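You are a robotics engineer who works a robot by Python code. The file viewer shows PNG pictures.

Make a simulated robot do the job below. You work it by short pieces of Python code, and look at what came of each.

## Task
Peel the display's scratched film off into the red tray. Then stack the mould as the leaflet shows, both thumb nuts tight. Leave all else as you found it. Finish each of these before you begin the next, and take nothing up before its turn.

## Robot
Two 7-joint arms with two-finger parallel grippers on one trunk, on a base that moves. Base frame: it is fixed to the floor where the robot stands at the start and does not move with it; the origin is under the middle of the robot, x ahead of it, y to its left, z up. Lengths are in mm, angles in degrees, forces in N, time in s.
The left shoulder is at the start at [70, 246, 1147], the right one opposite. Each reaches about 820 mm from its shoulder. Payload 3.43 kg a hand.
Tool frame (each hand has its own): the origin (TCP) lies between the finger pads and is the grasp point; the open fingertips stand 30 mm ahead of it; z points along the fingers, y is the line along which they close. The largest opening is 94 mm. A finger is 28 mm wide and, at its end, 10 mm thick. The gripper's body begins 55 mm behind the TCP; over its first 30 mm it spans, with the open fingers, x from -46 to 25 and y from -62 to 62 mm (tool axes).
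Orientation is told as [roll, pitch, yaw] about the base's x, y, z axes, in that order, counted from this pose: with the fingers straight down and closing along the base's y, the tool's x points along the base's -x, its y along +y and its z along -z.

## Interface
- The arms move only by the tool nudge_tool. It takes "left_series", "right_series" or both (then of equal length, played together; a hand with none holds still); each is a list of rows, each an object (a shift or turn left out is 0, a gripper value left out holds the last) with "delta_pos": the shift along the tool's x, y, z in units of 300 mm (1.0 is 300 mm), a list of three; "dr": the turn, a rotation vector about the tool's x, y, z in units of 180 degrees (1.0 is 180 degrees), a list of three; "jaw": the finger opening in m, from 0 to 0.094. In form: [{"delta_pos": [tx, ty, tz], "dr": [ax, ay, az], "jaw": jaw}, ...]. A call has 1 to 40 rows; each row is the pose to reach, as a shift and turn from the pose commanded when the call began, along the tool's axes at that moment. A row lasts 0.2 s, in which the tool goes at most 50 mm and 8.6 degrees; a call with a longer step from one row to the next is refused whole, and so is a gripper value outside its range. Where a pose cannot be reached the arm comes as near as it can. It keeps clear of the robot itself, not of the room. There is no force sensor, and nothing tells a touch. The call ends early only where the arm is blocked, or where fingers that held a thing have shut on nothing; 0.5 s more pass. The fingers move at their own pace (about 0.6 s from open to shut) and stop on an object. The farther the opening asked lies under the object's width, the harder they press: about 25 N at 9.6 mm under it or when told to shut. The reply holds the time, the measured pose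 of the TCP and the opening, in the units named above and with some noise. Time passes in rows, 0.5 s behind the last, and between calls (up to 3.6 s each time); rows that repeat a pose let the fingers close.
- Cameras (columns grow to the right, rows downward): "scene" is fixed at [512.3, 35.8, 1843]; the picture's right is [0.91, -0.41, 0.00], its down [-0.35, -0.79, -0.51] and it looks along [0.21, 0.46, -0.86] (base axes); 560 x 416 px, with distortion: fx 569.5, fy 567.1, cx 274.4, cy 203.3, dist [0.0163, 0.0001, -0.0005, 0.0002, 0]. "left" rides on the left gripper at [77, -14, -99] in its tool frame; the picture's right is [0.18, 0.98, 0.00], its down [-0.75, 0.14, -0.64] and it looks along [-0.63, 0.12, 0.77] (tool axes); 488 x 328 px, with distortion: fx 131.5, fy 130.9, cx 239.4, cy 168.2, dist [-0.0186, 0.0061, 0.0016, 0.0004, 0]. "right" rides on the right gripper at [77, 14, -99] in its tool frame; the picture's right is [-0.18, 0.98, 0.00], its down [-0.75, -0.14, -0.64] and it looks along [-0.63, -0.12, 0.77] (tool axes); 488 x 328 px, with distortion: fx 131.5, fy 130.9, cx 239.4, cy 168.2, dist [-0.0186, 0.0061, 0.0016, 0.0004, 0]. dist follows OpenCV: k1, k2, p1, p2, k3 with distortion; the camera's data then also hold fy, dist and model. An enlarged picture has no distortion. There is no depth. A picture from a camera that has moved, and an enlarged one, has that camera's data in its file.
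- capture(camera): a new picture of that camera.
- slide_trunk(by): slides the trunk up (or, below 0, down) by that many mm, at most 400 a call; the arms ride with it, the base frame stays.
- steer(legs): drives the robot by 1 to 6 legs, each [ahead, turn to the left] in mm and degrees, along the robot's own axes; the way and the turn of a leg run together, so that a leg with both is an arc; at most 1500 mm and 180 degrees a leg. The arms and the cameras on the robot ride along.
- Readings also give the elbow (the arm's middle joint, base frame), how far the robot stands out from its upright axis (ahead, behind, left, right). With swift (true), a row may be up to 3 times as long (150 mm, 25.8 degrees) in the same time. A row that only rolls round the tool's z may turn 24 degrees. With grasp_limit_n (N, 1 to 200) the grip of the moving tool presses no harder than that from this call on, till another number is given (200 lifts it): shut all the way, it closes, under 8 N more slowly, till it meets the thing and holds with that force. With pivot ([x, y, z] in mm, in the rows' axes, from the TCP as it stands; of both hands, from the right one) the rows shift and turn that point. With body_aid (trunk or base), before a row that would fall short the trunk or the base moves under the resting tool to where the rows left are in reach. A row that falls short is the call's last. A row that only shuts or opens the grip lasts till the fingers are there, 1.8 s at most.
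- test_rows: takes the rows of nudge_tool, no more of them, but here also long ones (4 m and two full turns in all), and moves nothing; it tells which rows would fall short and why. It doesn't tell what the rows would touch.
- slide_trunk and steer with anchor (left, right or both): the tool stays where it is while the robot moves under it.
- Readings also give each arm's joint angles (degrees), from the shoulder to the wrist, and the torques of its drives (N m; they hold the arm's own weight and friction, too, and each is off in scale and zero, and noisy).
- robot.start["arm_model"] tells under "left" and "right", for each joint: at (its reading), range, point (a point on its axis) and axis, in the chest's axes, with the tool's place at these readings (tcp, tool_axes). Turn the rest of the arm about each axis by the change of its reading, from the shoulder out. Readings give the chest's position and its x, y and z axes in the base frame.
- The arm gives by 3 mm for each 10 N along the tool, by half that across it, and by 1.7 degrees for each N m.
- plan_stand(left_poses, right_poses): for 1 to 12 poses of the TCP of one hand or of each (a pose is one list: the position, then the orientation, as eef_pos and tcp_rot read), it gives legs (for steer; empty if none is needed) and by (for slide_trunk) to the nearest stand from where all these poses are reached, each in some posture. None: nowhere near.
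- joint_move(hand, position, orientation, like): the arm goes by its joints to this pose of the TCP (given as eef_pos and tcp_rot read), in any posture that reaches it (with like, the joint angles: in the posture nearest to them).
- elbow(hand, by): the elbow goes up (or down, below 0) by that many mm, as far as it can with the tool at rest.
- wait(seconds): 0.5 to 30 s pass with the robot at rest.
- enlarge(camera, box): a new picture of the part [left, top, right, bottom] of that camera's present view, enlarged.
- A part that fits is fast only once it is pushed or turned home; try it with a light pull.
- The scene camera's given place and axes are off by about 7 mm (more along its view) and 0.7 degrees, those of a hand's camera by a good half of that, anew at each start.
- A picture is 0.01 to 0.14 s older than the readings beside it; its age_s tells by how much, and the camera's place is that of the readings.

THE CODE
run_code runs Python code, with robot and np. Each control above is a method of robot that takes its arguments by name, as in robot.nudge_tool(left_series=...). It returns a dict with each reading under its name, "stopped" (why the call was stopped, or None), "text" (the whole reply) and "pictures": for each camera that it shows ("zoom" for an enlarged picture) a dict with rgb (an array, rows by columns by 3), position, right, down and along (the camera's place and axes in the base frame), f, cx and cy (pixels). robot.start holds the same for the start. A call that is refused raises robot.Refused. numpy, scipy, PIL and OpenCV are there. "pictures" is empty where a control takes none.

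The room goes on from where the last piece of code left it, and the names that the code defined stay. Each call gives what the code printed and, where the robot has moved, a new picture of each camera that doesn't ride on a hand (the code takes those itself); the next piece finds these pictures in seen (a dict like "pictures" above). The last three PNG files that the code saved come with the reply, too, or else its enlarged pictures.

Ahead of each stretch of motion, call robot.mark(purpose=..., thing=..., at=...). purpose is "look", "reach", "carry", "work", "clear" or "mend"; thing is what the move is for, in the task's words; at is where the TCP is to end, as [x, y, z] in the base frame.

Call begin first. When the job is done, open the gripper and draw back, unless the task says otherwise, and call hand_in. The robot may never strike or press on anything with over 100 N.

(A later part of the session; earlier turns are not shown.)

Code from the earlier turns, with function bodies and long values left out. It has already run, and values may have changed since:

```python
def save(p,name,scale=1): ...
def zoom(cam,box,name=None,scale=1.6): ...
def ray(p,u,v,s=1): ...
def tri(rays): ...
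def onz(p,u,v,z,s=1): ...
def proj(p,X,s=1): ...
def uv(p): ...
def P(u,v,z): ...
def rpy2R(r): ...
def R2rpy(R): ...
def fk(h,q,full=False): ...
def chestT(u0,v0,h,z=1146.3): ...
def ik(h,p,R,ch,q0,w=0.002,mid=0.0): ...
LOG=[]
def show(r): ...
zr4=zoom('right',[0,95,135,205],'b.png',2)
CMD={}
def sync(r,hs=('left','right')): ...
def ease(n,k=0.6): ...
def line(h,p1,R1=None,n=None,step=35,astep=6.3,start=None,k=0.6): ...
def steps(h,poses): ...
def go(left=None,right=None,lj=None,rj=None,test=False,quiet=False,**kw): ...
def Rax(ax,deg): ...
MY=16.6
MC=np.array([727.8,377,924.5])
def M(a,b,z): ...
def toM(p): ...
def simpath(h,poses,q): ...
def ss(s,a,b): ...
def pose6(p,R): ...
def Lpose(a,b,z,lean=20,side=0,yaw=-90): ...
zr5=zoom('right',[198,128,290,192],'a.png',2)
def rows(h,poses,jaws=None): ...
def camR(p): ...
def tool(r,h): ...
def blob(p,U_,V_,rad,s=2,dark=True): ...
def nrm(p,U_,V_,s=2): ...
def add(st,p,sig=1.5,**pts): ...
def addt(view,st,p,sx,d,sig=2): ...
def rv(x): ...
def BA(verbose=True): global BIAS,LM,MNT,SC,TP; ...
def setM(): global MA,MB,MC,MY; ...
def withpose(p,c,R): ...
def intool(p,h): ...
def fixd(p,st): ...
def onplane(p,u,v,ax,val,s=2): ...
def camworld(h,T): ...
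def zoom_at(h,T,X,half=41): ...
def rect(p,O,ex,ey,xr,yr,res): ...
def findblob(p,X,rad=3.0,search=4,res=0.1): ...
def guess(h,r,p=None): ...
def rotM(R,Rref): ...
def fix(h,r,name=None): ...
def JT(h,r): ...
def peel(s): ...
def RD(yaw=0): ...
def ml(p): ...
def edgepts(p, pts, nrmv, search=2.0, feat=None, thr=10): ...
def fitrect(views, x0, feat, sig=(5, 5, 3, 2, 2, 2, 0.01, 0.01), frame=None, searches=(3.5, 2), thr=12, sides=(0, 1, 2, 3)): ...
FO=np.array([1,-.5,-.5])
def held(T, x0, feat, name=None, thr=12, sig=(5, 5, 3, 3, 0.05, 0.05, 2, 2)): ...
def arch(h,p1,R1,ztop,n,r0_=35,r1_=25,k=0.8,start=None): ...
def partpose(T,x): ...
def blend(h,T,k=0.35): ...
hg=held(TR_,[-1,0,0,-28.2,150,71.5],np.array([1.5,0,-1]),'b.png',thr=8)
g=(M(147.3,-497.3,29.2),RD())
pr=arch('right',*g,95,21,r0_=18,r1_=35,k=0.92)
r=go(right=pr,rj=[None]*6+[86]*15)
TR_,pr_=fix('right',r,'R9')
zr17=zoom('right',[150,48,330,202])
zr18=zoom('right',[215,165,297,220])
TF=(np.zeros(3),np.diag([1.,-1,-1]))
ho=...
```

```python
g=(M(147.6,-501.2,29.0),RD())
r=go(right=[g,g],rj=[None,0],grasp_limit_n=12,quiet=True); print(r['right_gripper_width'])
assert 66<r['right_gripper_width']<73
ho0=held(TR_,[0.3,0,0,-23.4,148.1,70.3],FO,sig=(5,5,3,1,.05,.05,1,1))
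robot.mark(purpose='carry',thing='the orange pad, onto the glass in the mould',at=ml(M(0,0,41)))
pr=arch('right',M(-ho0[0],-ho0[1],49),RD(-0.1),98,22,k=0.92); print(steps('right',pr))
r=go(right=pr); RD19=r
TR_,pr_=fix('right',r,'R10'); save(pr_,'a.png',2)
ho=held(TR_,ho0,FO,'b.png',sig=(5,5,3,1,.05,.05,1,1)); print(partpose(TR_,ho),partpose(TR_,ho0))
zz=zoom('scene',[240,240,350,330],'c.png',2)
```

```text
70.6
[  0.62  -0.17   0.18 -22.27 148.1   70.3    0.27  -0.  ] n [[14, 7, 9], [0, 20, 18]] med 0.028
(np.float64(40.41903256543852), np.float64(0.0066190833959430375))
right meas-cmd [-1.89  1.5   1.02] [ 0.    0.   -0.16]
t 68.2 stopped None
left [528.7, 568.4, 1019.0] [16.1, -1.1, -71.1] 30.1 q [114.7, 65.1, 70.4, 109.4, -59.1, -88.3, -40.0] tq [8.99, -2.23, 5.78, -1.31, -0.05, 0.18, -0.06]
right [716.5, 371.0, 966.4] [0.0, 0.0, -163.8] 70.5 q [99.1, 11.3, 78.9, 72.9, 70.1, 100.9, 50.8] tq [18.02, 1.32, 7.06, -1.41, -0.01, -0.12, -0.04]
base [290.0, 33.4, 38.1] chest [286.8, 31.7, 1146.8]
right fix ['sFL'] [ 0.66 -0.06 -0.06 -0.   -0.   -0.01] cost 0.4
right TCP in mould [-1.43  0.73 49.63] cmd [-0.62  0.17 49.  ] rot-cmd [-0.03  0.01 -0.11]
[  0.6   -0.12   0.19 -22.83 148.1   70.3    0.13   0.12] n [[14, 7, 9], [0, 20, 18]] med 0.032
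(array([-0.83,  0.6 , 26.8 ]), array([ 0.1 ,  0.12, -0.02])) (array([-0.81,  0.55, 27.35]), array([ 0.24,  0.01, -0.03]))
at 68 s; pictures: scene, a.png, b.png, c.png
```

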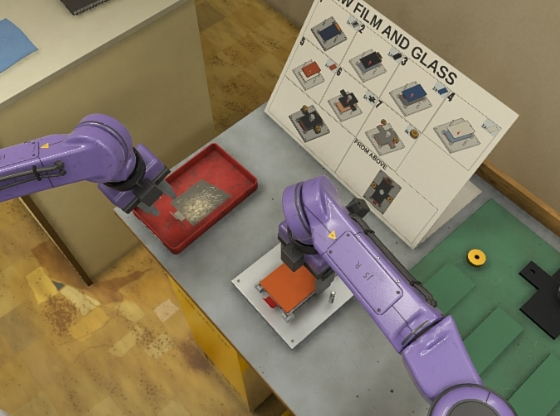

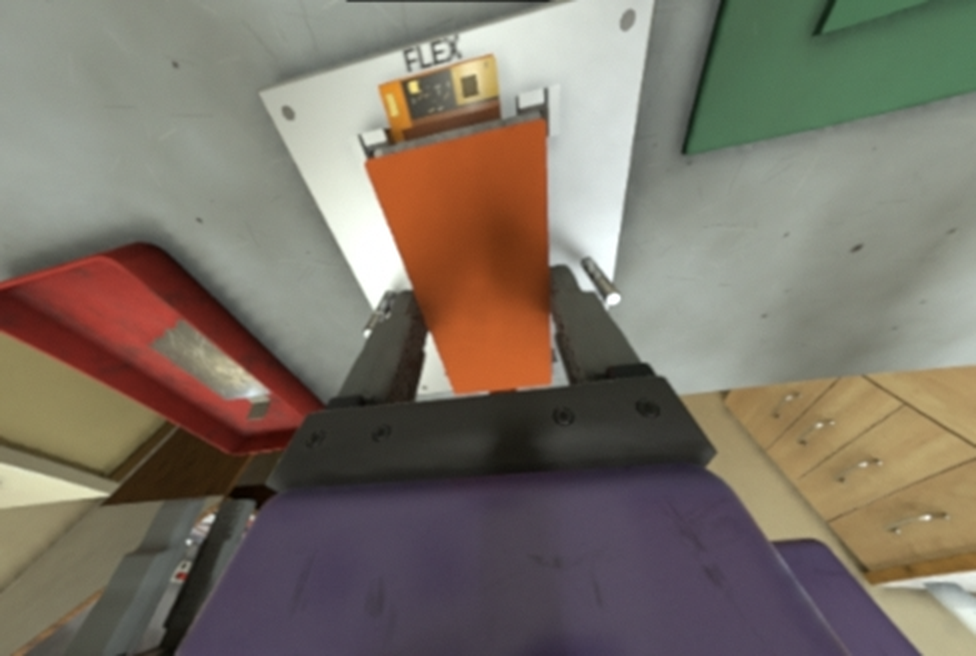

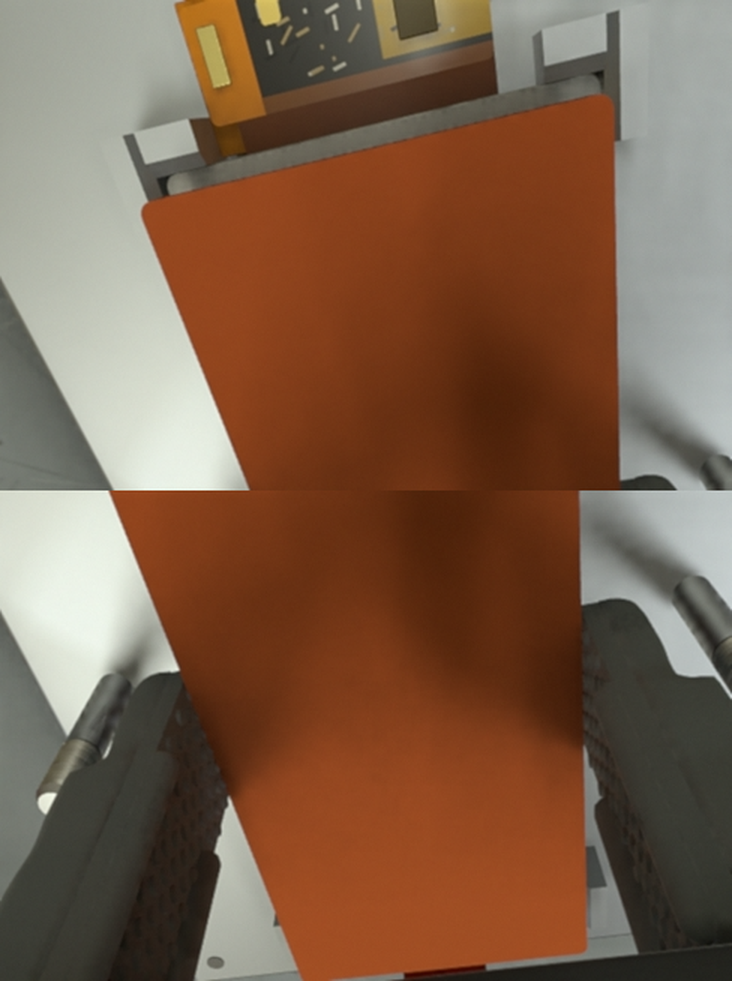

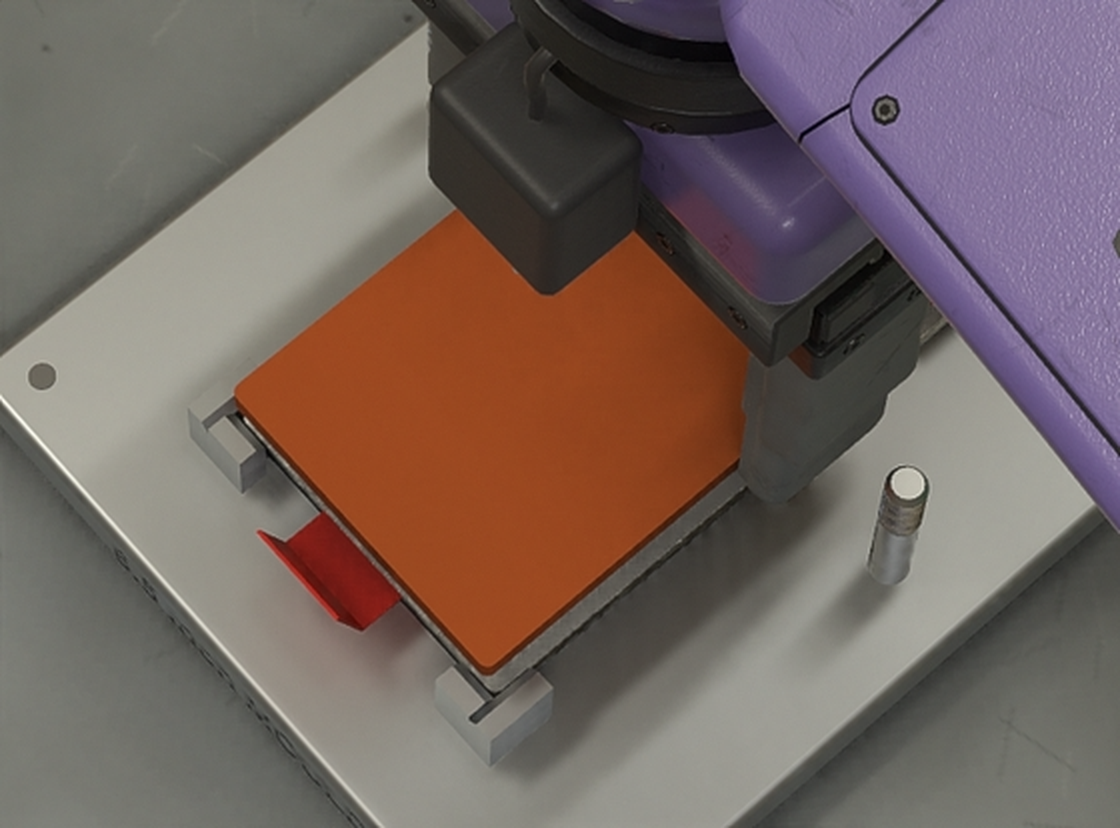

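```python
blend('right',TR_,0.55)
g=(M(-0.6,0.1,41.8),RD(-0.15))
r=go(right=[(M(-.6,.1,45.3),g[1]),(M(-.6,.1,42.7),g[1]),g,g],rj=[None]*3+[79]); RD20=r
TR_,pr_=fix('right',r); save(pr_,'a.png',2)
ho=held(TR_,[0.6,0,0,-24.2,148.1,70.3],FO,'b.png'); print(partpose(TR_,ho))
zz=zoom('scene',[240,240,350,330],'c.png',2)
print(uv(M(302,-313,60)),uv(M(294,-451,40)),uv(M(247,-171,40)))
print(robot.plan_stand(right_poses=[pose6(M(302,-313,50),RD()),pose6(M(302,-313,120),RD()),pose6(M(294,-451,30),RD()),pose6(M(247,-171,30),RD()),pose6(M(0,62,70),RD())])['text'])
```

```text
right meas-cmd [-0.52 -0.23  0.02] [-0.03  0.1  -0.11]
t 69.3 stopped None
left [528.6, 568.4, 1019.0] [16.1, -1.1, -71.1] 30.1 q [114.7, 65.1, 70.3, 109.4, -59.2, -88.3, -40.0] tq [9.08, -2.41, 5.79, -1.32, -0.1, 0.21, -0.08]
right [717.9, 369.2, 958.2] [0.0, -0.1, -163.8] 79.3 q [97.2, 11.6, 80.0, 73.0, 68.1, 101.1, 50.9] tq [17.79, 1.86, 7.34, -0.65, -0.05, -0.14, 0.03]
base [290.0, 33.4, 38.1] chest [286.0, 31.2, 1146.8]
right fix ['sNL', 'sFL'] [-0.07 -0.08  0.48  0.01 -0.02  0.06] cost 0.5
right TCP in mould [-1.06 -0.47 41.59] cmd [-0.6  0.1 41.8] rot-cmd [ 0.02  0.08 -0.  ]
[  0.89  -0.38   0.23 -23.85 148.1   70.3    0.2    0.77] n [[14, 7, 9], [0, 20, 18]] med 0.038
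(array([-0.21, -0.84, 17.73]), array([0.21, 0.85, 0.08]))
[1091.81 -189.88  976.38] [1080.34 -327.64  956.38] [1040.4   -46.54  956.38]
legs: [[150.0, 0.0], [0.0, 15.0]]
by: 0.0
at 69 s; pictures: scene, a.png, b.png, c.png
```

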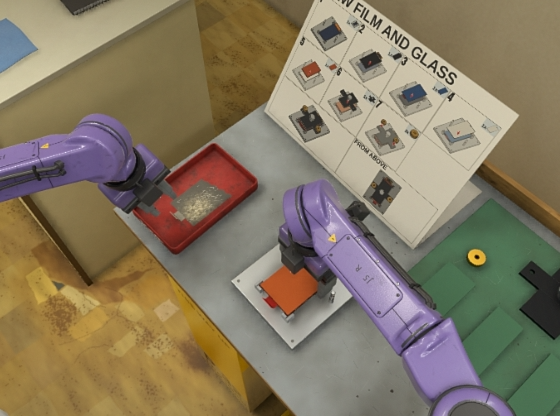

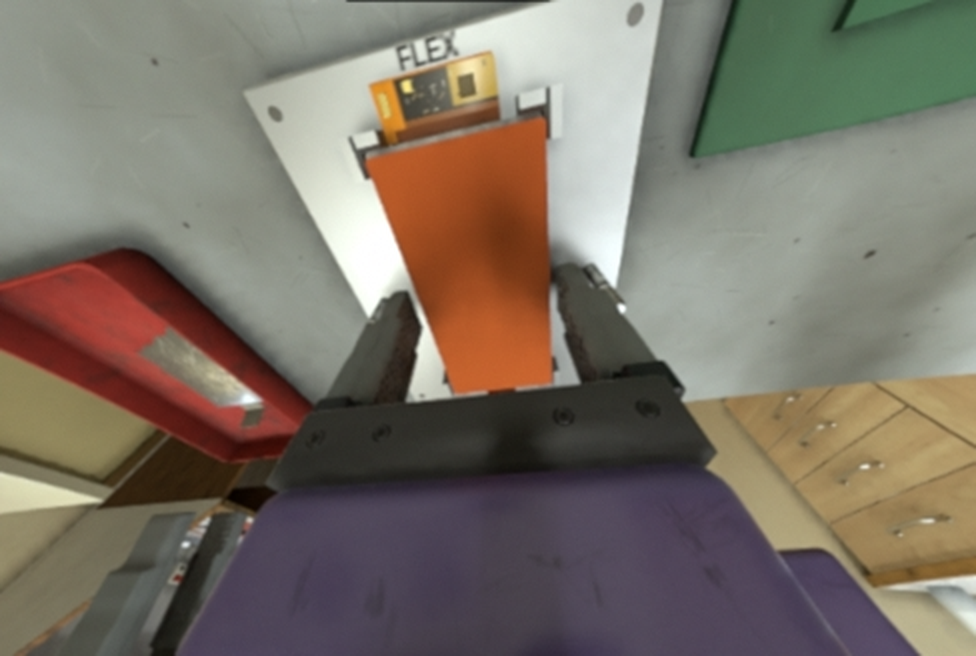

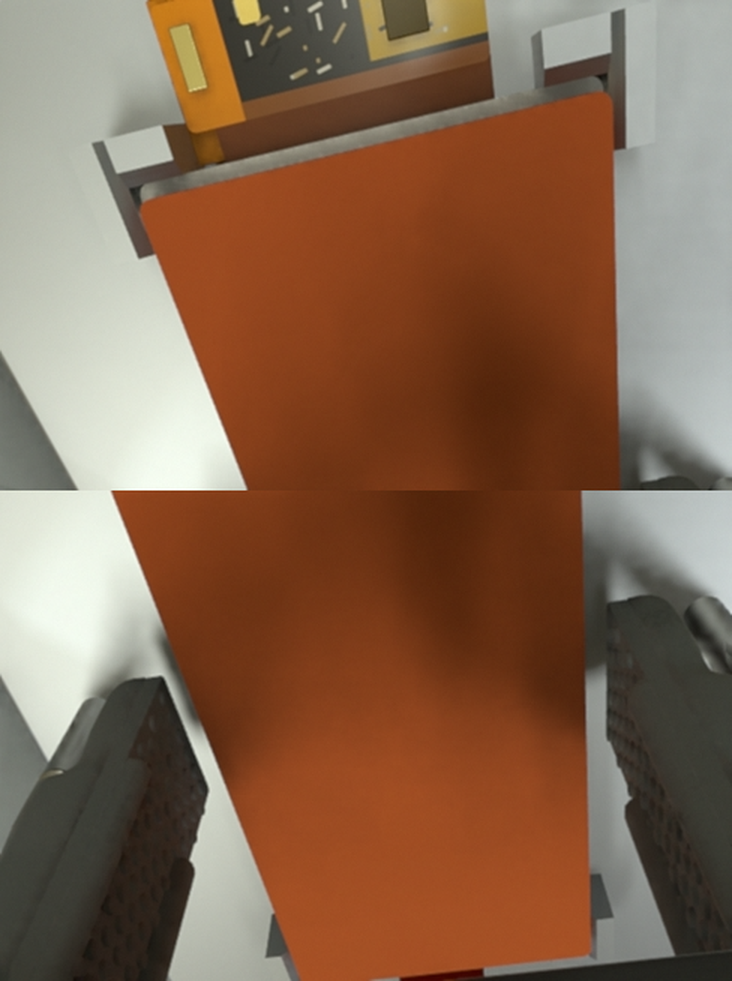

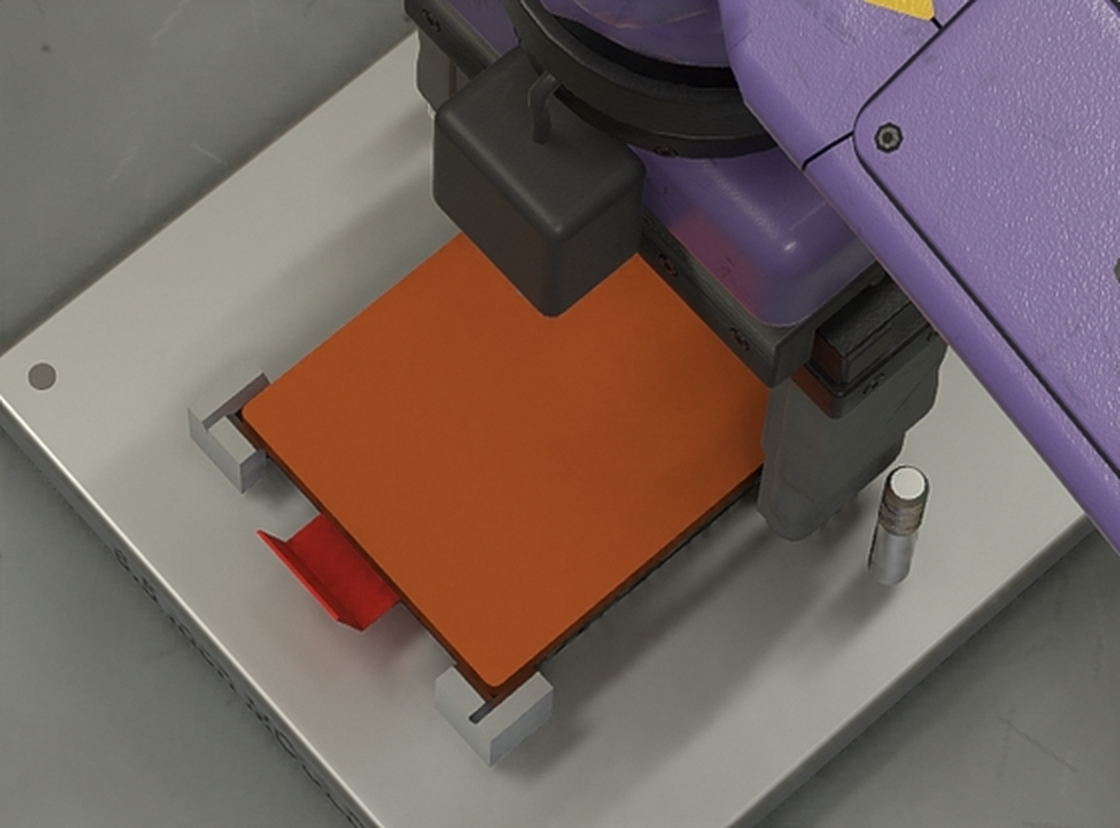

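```python
blend('right',TR_,0.35)
robot.mark(purpose='reach',thing="the mould's press plate",at=ml(M(302,-313,45)))
p0=toM(CMD['right'][0])
pr=[(M(*q),RD()) for q in [(p0[0],p0[1],50),(p0[0],p0[1],66),(2,-2,85),(14,-15,102),(36,-39,113),(62,-67,119),(88,-95,122),(110,-119,123),(124,-134,123),(130,-140,123)]]
r=go(right=pr,quiet=True)
r=robot.steer(legs=[[0,24]],anchor='right'); LOG.append(r); show(r); RD21=r
CH=(np.array(r['chest position']),np.array(r['chest axes']).T); print(uv(CH[0]))
sync(r,('left',))
TR_,pr_=fix('right',r,'R11'); save(pr_,'a.png',2)
zr19=zoom_at('right',TR_,[M(80,40,15),M(80,-45,0),M(-80,40,15),M(-80,-45,0)]); save(zr19,'b.png',2)
zs8=zoom('scene',[245,222,375,330],'c.png',2)
```

```text
t 76.4 stopped None
left [292.1, 618.8, 1020.4] [16.2, -1.0, -47.1] 30.1 q [115.6, 65.0, 69.4, 109.5, -59.0, -87.8, -40.0] tq [8.7, -2.21, 5.72, -1.68, -0.14, 0.26, -0.11]
right [884.6, 268.6, 1041.0] [-0.2, -0.1, -163.6] 79.3 q [121.7, 72.6, 65.8, 96.1, 60.8, 116.8, 28.5] tq [11.85, -6.39, 8.22, -0.97, 0.01, -0.2, 0.04]
base [289.7, 33.3, 62.0] chest [286.1, 30.9, 1146.8]
[ 281.75  -58.53 1146.8 ]
right fix ['sFL', 'sFR'] [ 0.29  0.09 -0.43 -0.04 -0.02 -0.05] cost 0.7
right TCP in mould [ 130.62 -143.93  124.35] cmd [ 130. -140.  123.] rot-cmd [ 0.16  0.09 -0.1 ]
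at 76 s; pictures: scene, a.png, b.png, c.png
```

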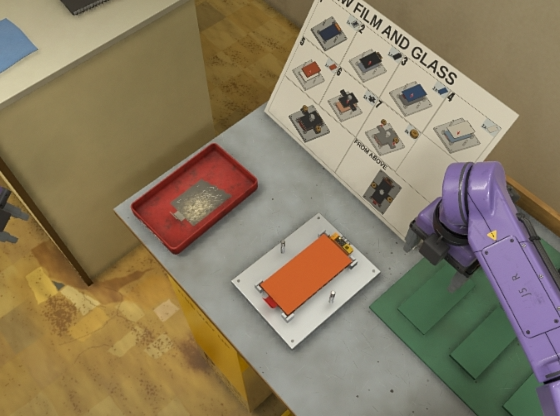

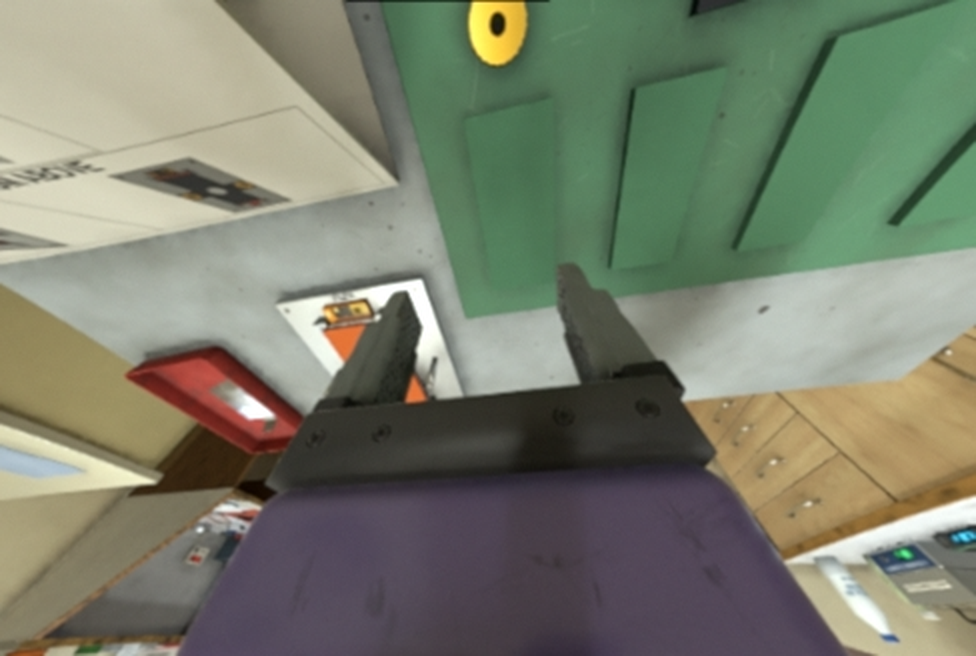

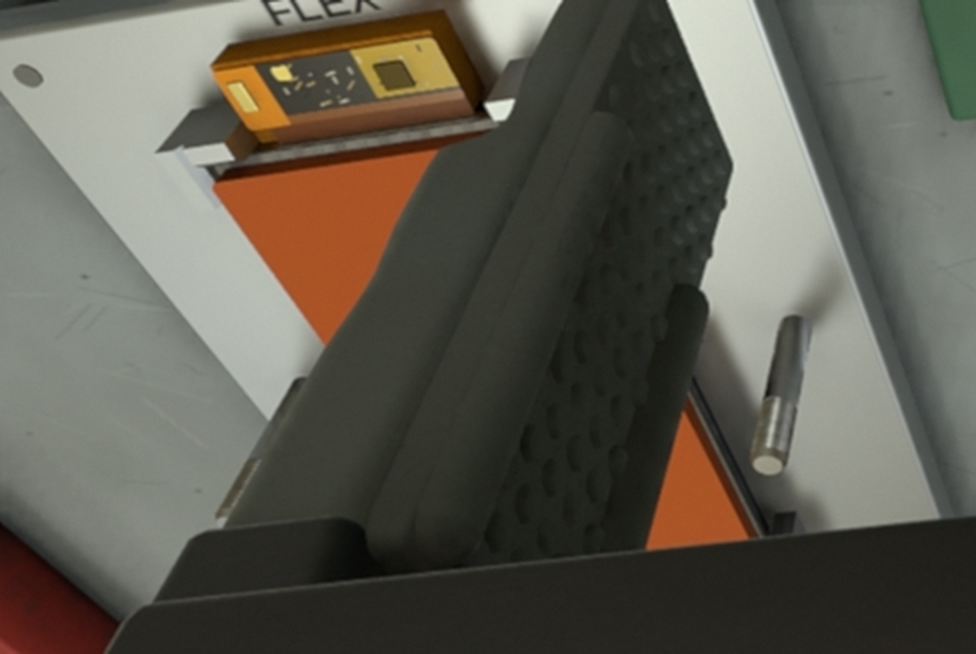

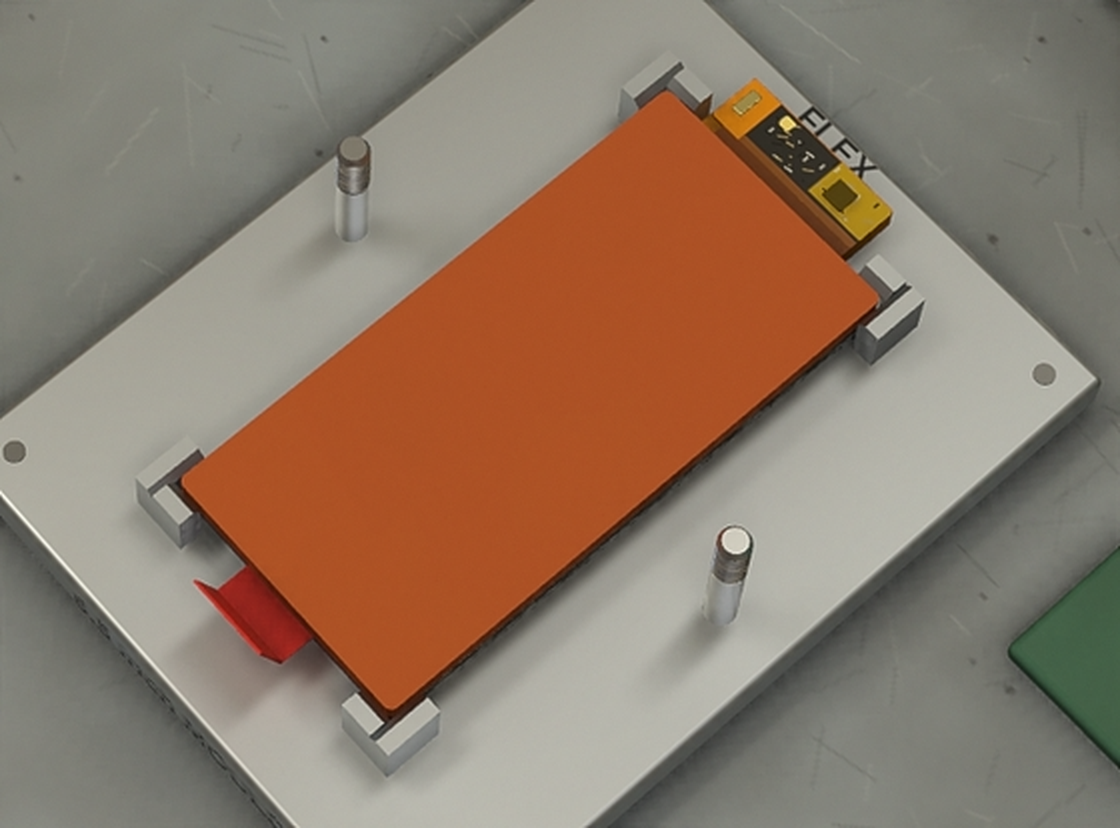

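```python
zn1=zoom('right',[205,0,290,57]); T_n1=TR_
BA(False); setM(); print(MC,MY)
fitrect([fixd(zs8,'S'),fixd(zr19,'R11')],[0,-.8,0,17.7,148,70],FO,sig=(5,5,3,1,.2,.2,1,1),searches=(1.5,1.2))
CMD['right']=list(TP['R11'])
g=(M(301.9,-313,88),RD())
pr=line('right',*g,n=9,k=0.9)
go(right=pr+[(M(301.9,-313,35),RD()),(M(301.9,-313,120),RD()),(M(0,0,120),RD()),(M(0,0,60),RD()),(M(294,-451,30),RD()),(M(247,-171,30),RD())],test=True)
r=go(right=pr,rj=60); RD22=r
TR_,pr_=fix('right',r,'R12'); save(pr_,'a.png',2)
zr20=zoom_at('right',TR_,[M(302,-238,0),M(302,-388,0),M(330,-313,0),M(270,-313,30)]); save(zr20,'b.png',2)
zr21=zoom('right',[130,60,400,215],'c.png',2)
```

```text
[719.01 369.69 915.71] 16.479437791713195
[ -0.53  -0.45  -0.06  17.7  148.    70.    -0.12   0.11] n [[13, 0, 24, 0], [0, 0, 0, 0]] med 0.02
every row is in reach
right meas-cmd [-1.6   0.81 -1.41] [0.   0.   0.02]
t 78.8 stopped None
left [291.8, 619.0, 1020.1] [16.2, -1.1, -47.1] 30.1 q [115.5, 65.0, 69.4, 109.5, -59.0, -87.8, -40.0] tq [9.18, -2.72, 5.81, -1.55, -0.06, 0.22, -0.08]
right [1095.7, 156.0, 1002.3] [0.0, 0.0, -163.5] 59.9 q [115.8, 69.7, 58.5, 51.2, 65.9, 109.5, -10.7] tq [11.95, -7.55, 5.75, -1.25, 0.04, -0.24, -0.09]
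base [289.7, 33.3, 62.0] chest [286.0, 31.1, 1146.8]
right fix ['sFL'] [-0.3  -0.09  0.49  0.03  0.03  0.02] cost 0.4
right TCP in mould [ 301.36 -312.76   87.23] cmd [ 301.9 -313.    88. ] rot-cmd [0.05 0.06 0.04]
at 79 s; pictures: scene, a.png, b.png, c.png
```

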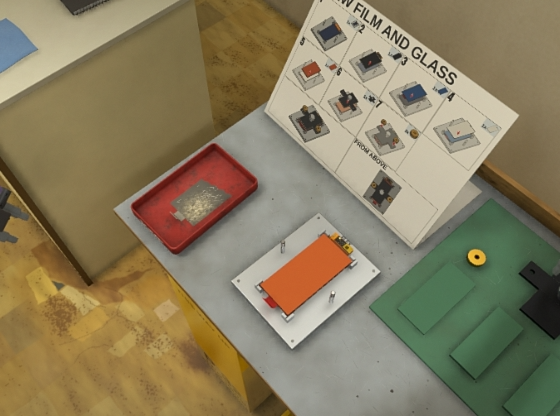

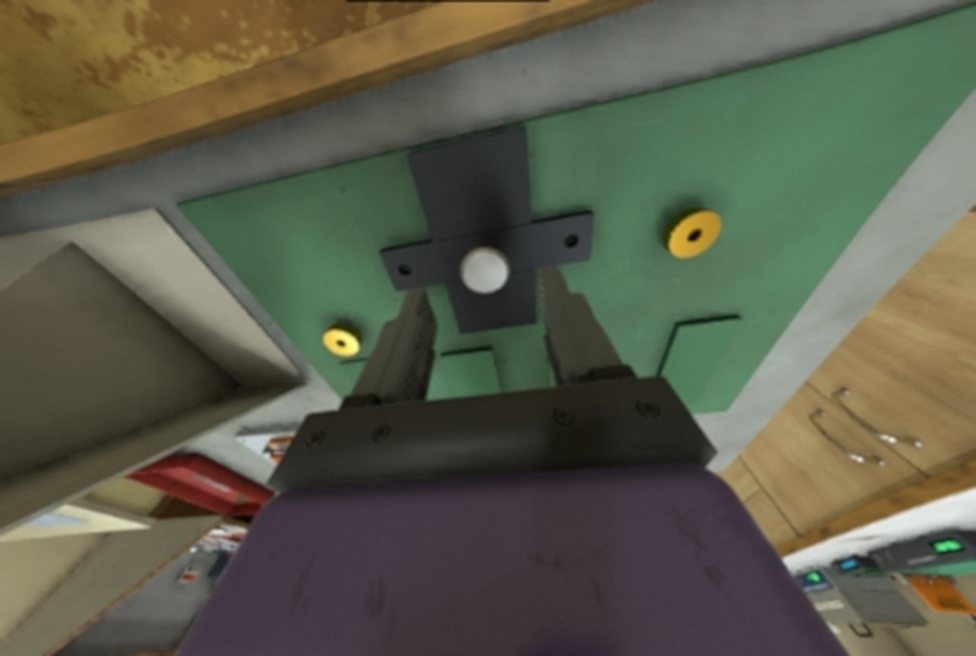

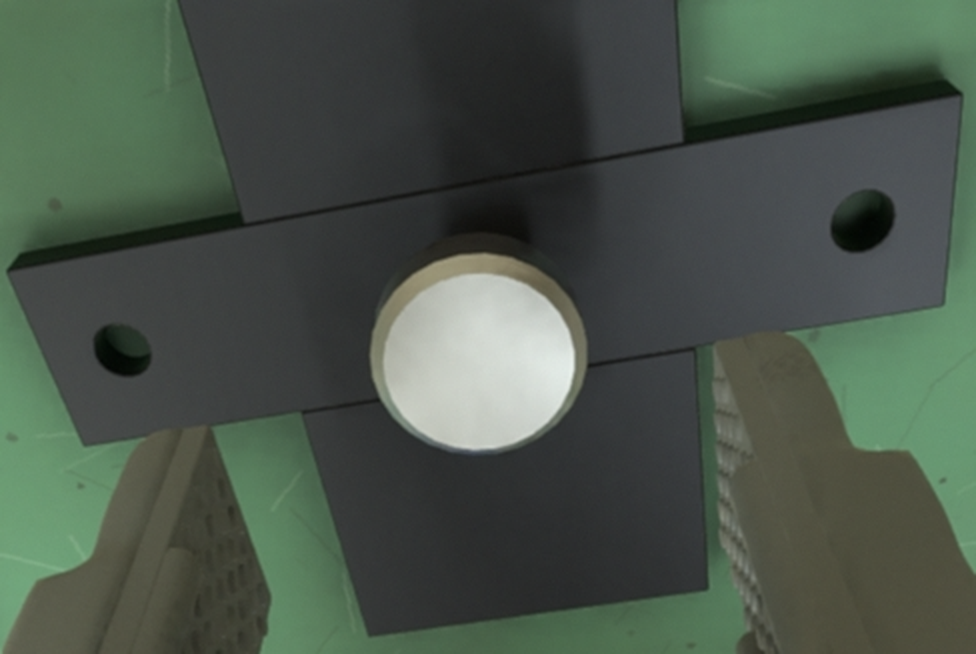

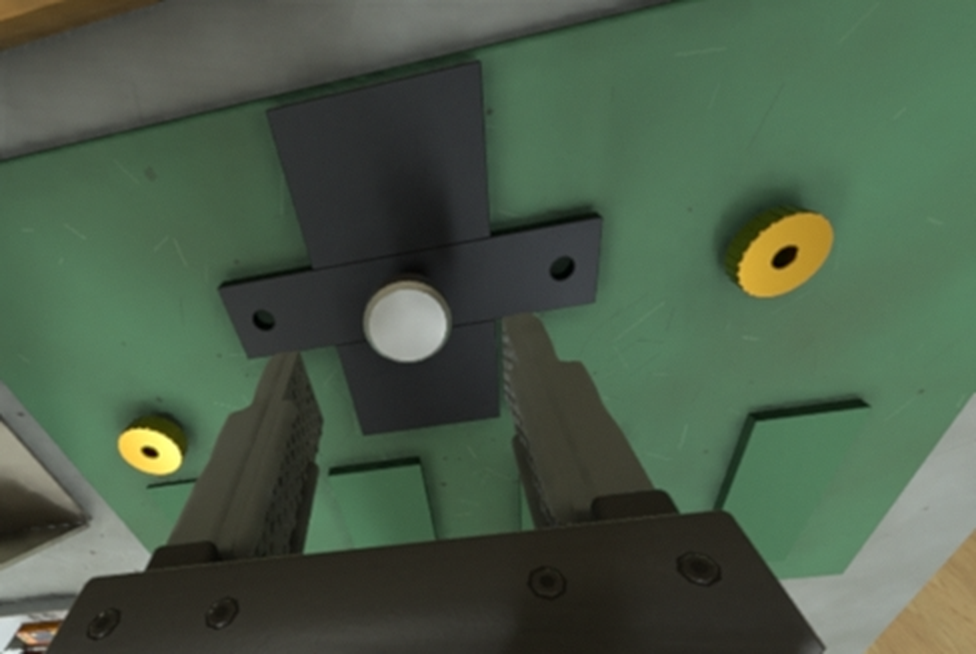

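```python
zn2=zoom_at('right',TR_,M(294,-451,3)); zn1b=zoom_at('right',TR_,M(247,-171,3))
add('R12',zr20,sig=1.5,hL=(123,350),hR=(863,220),knob=(479,364))
add('R12',zr21,sig=1.5,n1=(150,452),n2=(785,257))
add('R1',zr4,sig=3,knob=(380,509))
BA(False); setM(); print(MC,MY,MNT['right'][0],toM(TP['R12'][0]),toM(CMD['right'][0]))
for n in ('n1','n2','hL','hR','knob','pLt','pRt','mat'): print(n,toM(LM[n]))
q=fixd(zr20,'R12')
for u,v in ((94,350),(152,350),(831,224),(895,216),(8,270),(84,446),(962,93),(944,304),(368,636),(708,589)): print(toM(onz(q,u,v,LM['hL'][2],2)))
for u,v in ((370,355),(588,345)): print(toM(onz(q,u,v,LM['knob'][2]-2,2)))
q=intool(zr5,'right')
for (u,v),y in (((15,185),-47.7),((98,372),-47.7),((913,36),47.7),((904,262),47.7)): print(onplane(q,u,v,1,y))
save(zn2,'a.png',2); save(zn1,'b.png',2); zsn=zoom('scene',[450,235,560,316],'c.png',2)
```

```text
[719.05 369.69 915.7 ] 16.479234895145666 [ 77.93  12.84 -97.87] [ 301.32 -312.56   86.98] [ 301.87 -312.99   88.01]
n1 [ 247.26 -171.31    7.17]
n2 [ 296.15 -453.32    7.58]
hL [ 302.21 -251.46   -1.01]
hR [ 302.59 -375.72   -0.91]
knob [ 301.88 -313.51   25.72]
pLt [ 0.35 61.74 40.35]
pRt [ -0.25 -61.7   40.37]
mat [  45.2  -109.06  -12.42]
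[ 303.08 -246.6    -1.01]
[ 301.31 -256.48   -1.01]
[ 302.83 -370.73   -1.01]
[ 302.33 -380.65   -1.01]
[ 319.   -237.93   -1.01]
[ 285.5  -237.68   -1.01]
[ 319.22 -389.31   -1.01]
[ 285.93 -389.52   -1.01]
[ 232.66 -278.75   -1.01]
[ 232.81 -348.47   -1.01]
[ 305.2  -297.57   23.72]
[ 301.07 -329.8    23.72]
[ 13.49 -47.7   29.33]
[-12.88 -47.7   29.35]
[13.81 47.7  29.2 ]
[-13.3   47.7   28.82]
at 79 s; pictures: a.png, b.png, c.png
```

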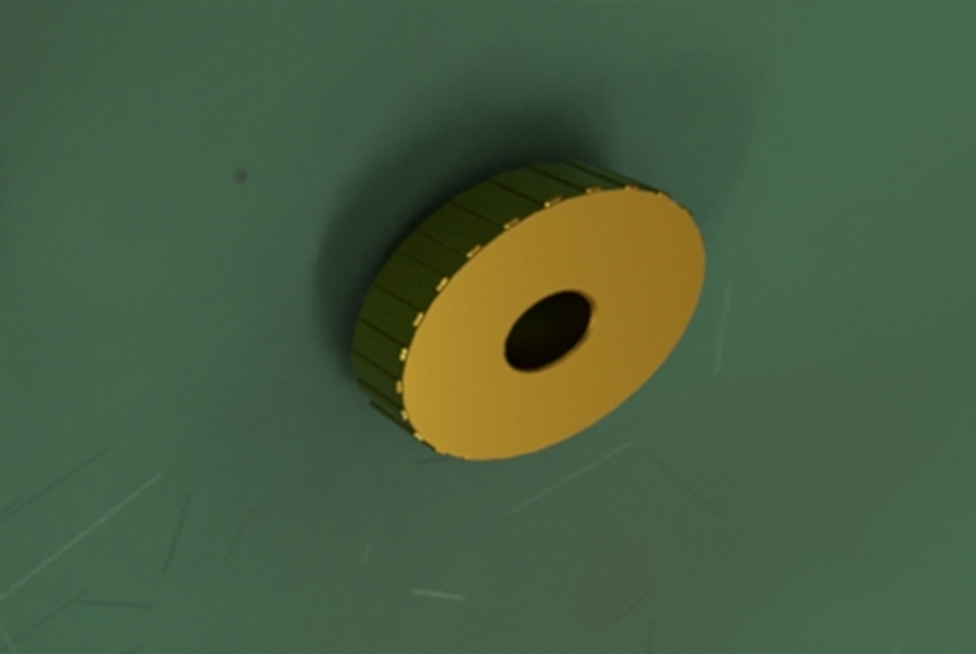

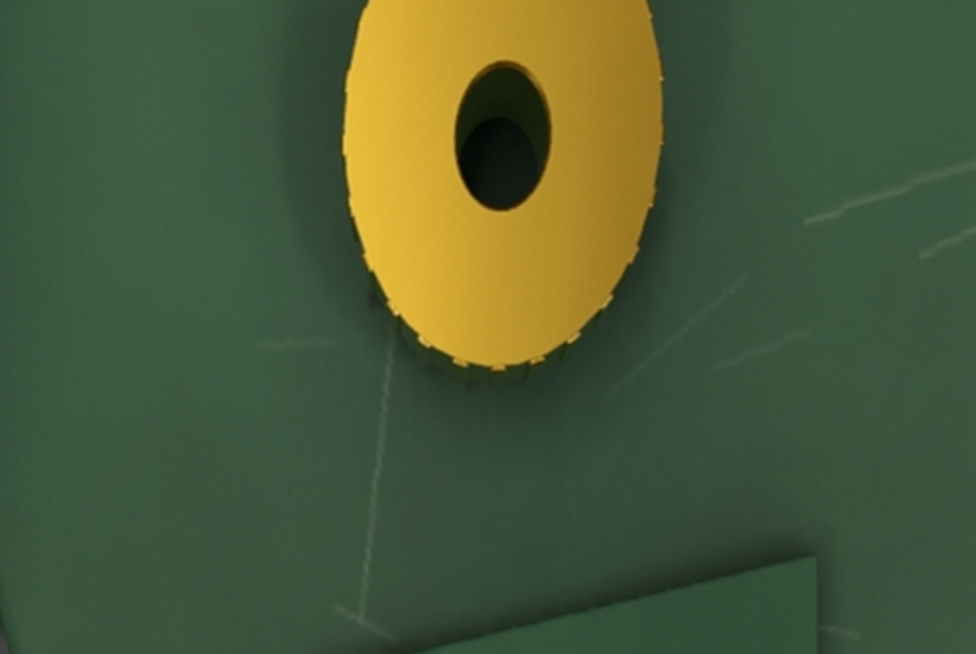

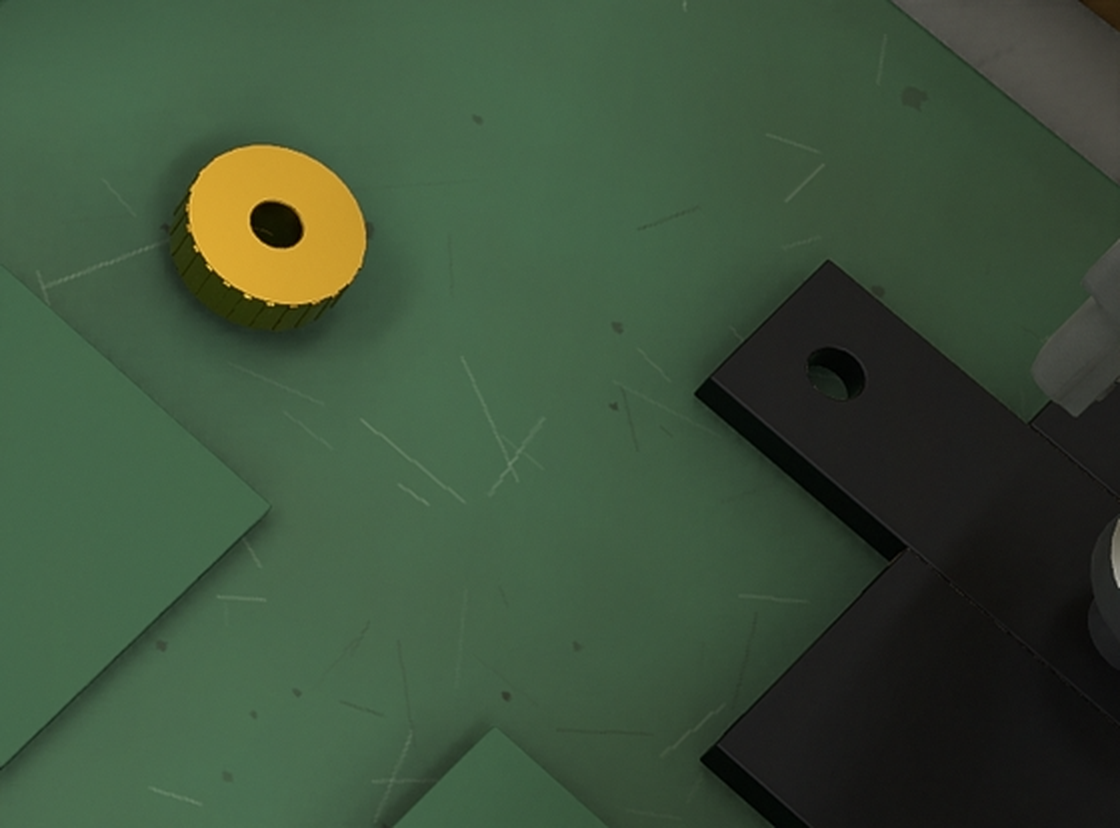

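```python
blend('right',TP['R12'],0.5)
g=(M(302.2,-313.5,35),RD(0.1))
pr=line('right',*g,n=5,k=0.9)
r=go(right=pr+[g],rj=[48]*5+[0],grasp_limit_n=200); RD23=r
assert 28<r['right_gripper_width']<35
I_=(np.zeros(3),np.eye(3))
zA=zoom_at('right',I_,[[0,-76,36],[0,76,36],[72,-36,36],[72,36,36],[-70,0,36]]); save(zA,'a.png',2)
robot.mark(purpose='carry',thing="the mould's press plate, onto the two studs",at=ml(M(0,0,65)))
pr=arch('right',M(0,0,97),RD(),118,22,r0_=45,r1_=14,k=0.95); print(steps('right',pr)); print(np.array([toM(p) for p,_ in pr[::2]]))
```

```text
right meas-cmd [ 0.84  1.31 -0.  ] [ 0.    0.   -0.18]
t 80.6 stopped None
left [291.8, 619.0, 1020.1] [16.2, -1.1, -47.1] 30.1 q [115.5, 65.0, 69.4, 109.5, -59.0, -87.8, -40.0] tq [9.11, -2.42, 5.76, -1.34, -0.11, 0.2, -0.05]
right [1098.6, 156.1, 950.7] [0.0, 0.0, -163.6] 31.7 q [108.1, 70.0, 59.7, 51.0, 72.0, 100.8, -7.0] tq [12.6, -4.51, 5.62, -0.97, -0.19, -0.12, 0.03]
base [289.7, 33.3, 62.0] chest [285.9, 31.0, 1146.8]
(np.float64(34.1159432147033), np.float64(0.0066867017280240375))
[[ 302.2  -313.5    39.07]
 [ 302.2  -313.5    63.06]
 [ 294.56 -305.57  101.6 ]
 [ 259.24 -268.93  117.83]
 [ 215.3  -223.35  118.  ]
 [ 168.32 -174.62  118.  ]
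 [ 121.35 -125.89  118.  ]
 [  77.41  -80.3   118.  ]
 [  39.53  -41.01  118.  ]
 [  10.85  -11.26  115.64]
 [   0.      0.    101.07]]
at 81 s; pictures: scene, a.png
```

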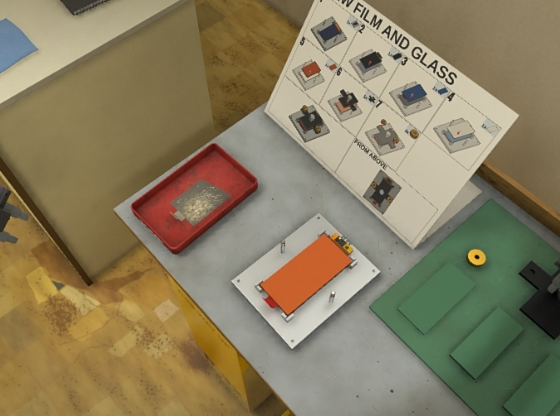

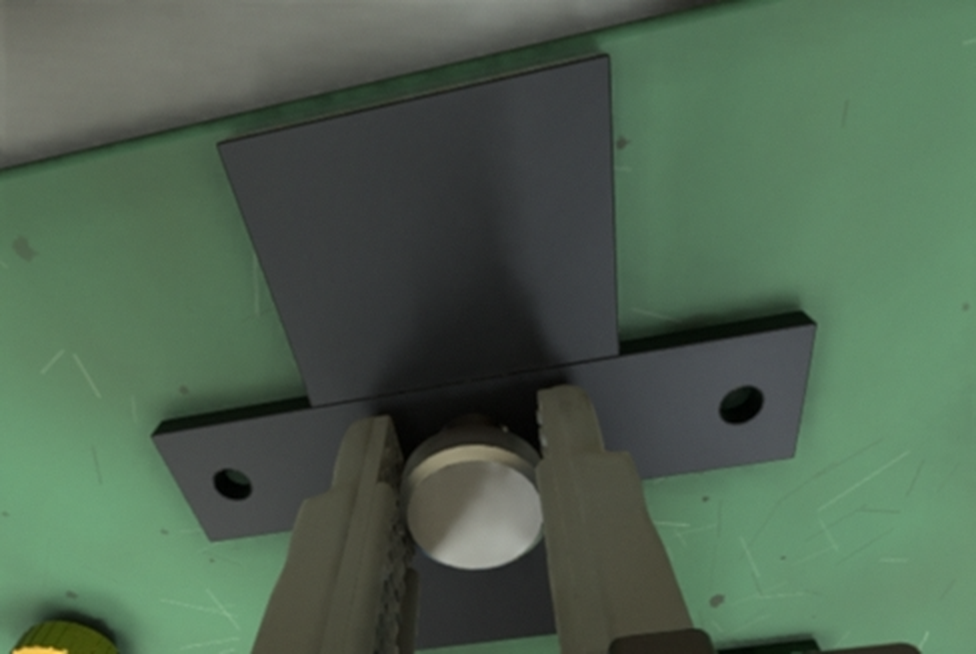

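```python
r=go(right=pr); RD24=r
TR_,pr_=fix('right',r,'R13')
zB=zoom_at('right',I_,[[0,-76,36],[0,76,36],[72,-36,36],[72,36,36],[-70,0,36]]); save(zB,'a.png',2)
zBl=zoom_at('right',I_,[[0,-62,45]]); zBr=zoom_at('right',I_,[[0,62,45]]); save(zBl,'b.png',2); save(zBr,'c.png',2)
```

```text
right meas-cmd [ 1.95 -0.19  0.2 ] [-0.03  0.1  -0.08]
t 85.4 stopped None
left [292.2, 619.2, 1020.0] [16.1, -1.1, -47.1] 30.1 q [115.6, 65.0, 69.4, 109.5, -58.9, -87.9, -40.0] tq [9.11, -2.28, 5.77, -1.2, -0.1, 0.2, -0.05]
right [721.0, 369.5, 1012.9] [0.0, -0.1, -163.6] 31.7 q [111.0, 51.7, 73.5, 102.8, 69.1, 105.9, 60.9] tq [15.53, -0.99, 8.92, -0.86, -0.04, -0.22, 0.03]
base [289.7, 33.3, 62.0] chest [286.4, 31.3, 1146.3]
right fix ['sFL', 'sFR', 'sNR'] [-0.64 -0.19  0.16  0.04 -0.02  0.03] cost 0.8
right TCP in mould [ 1.35 -0.56 97.13] cmd [ 0.  0. 97.] rot-cmd [ 0.02  0.05 -0.06]
at 85 s; pictures: scene, a.png, b.png, c.png
```

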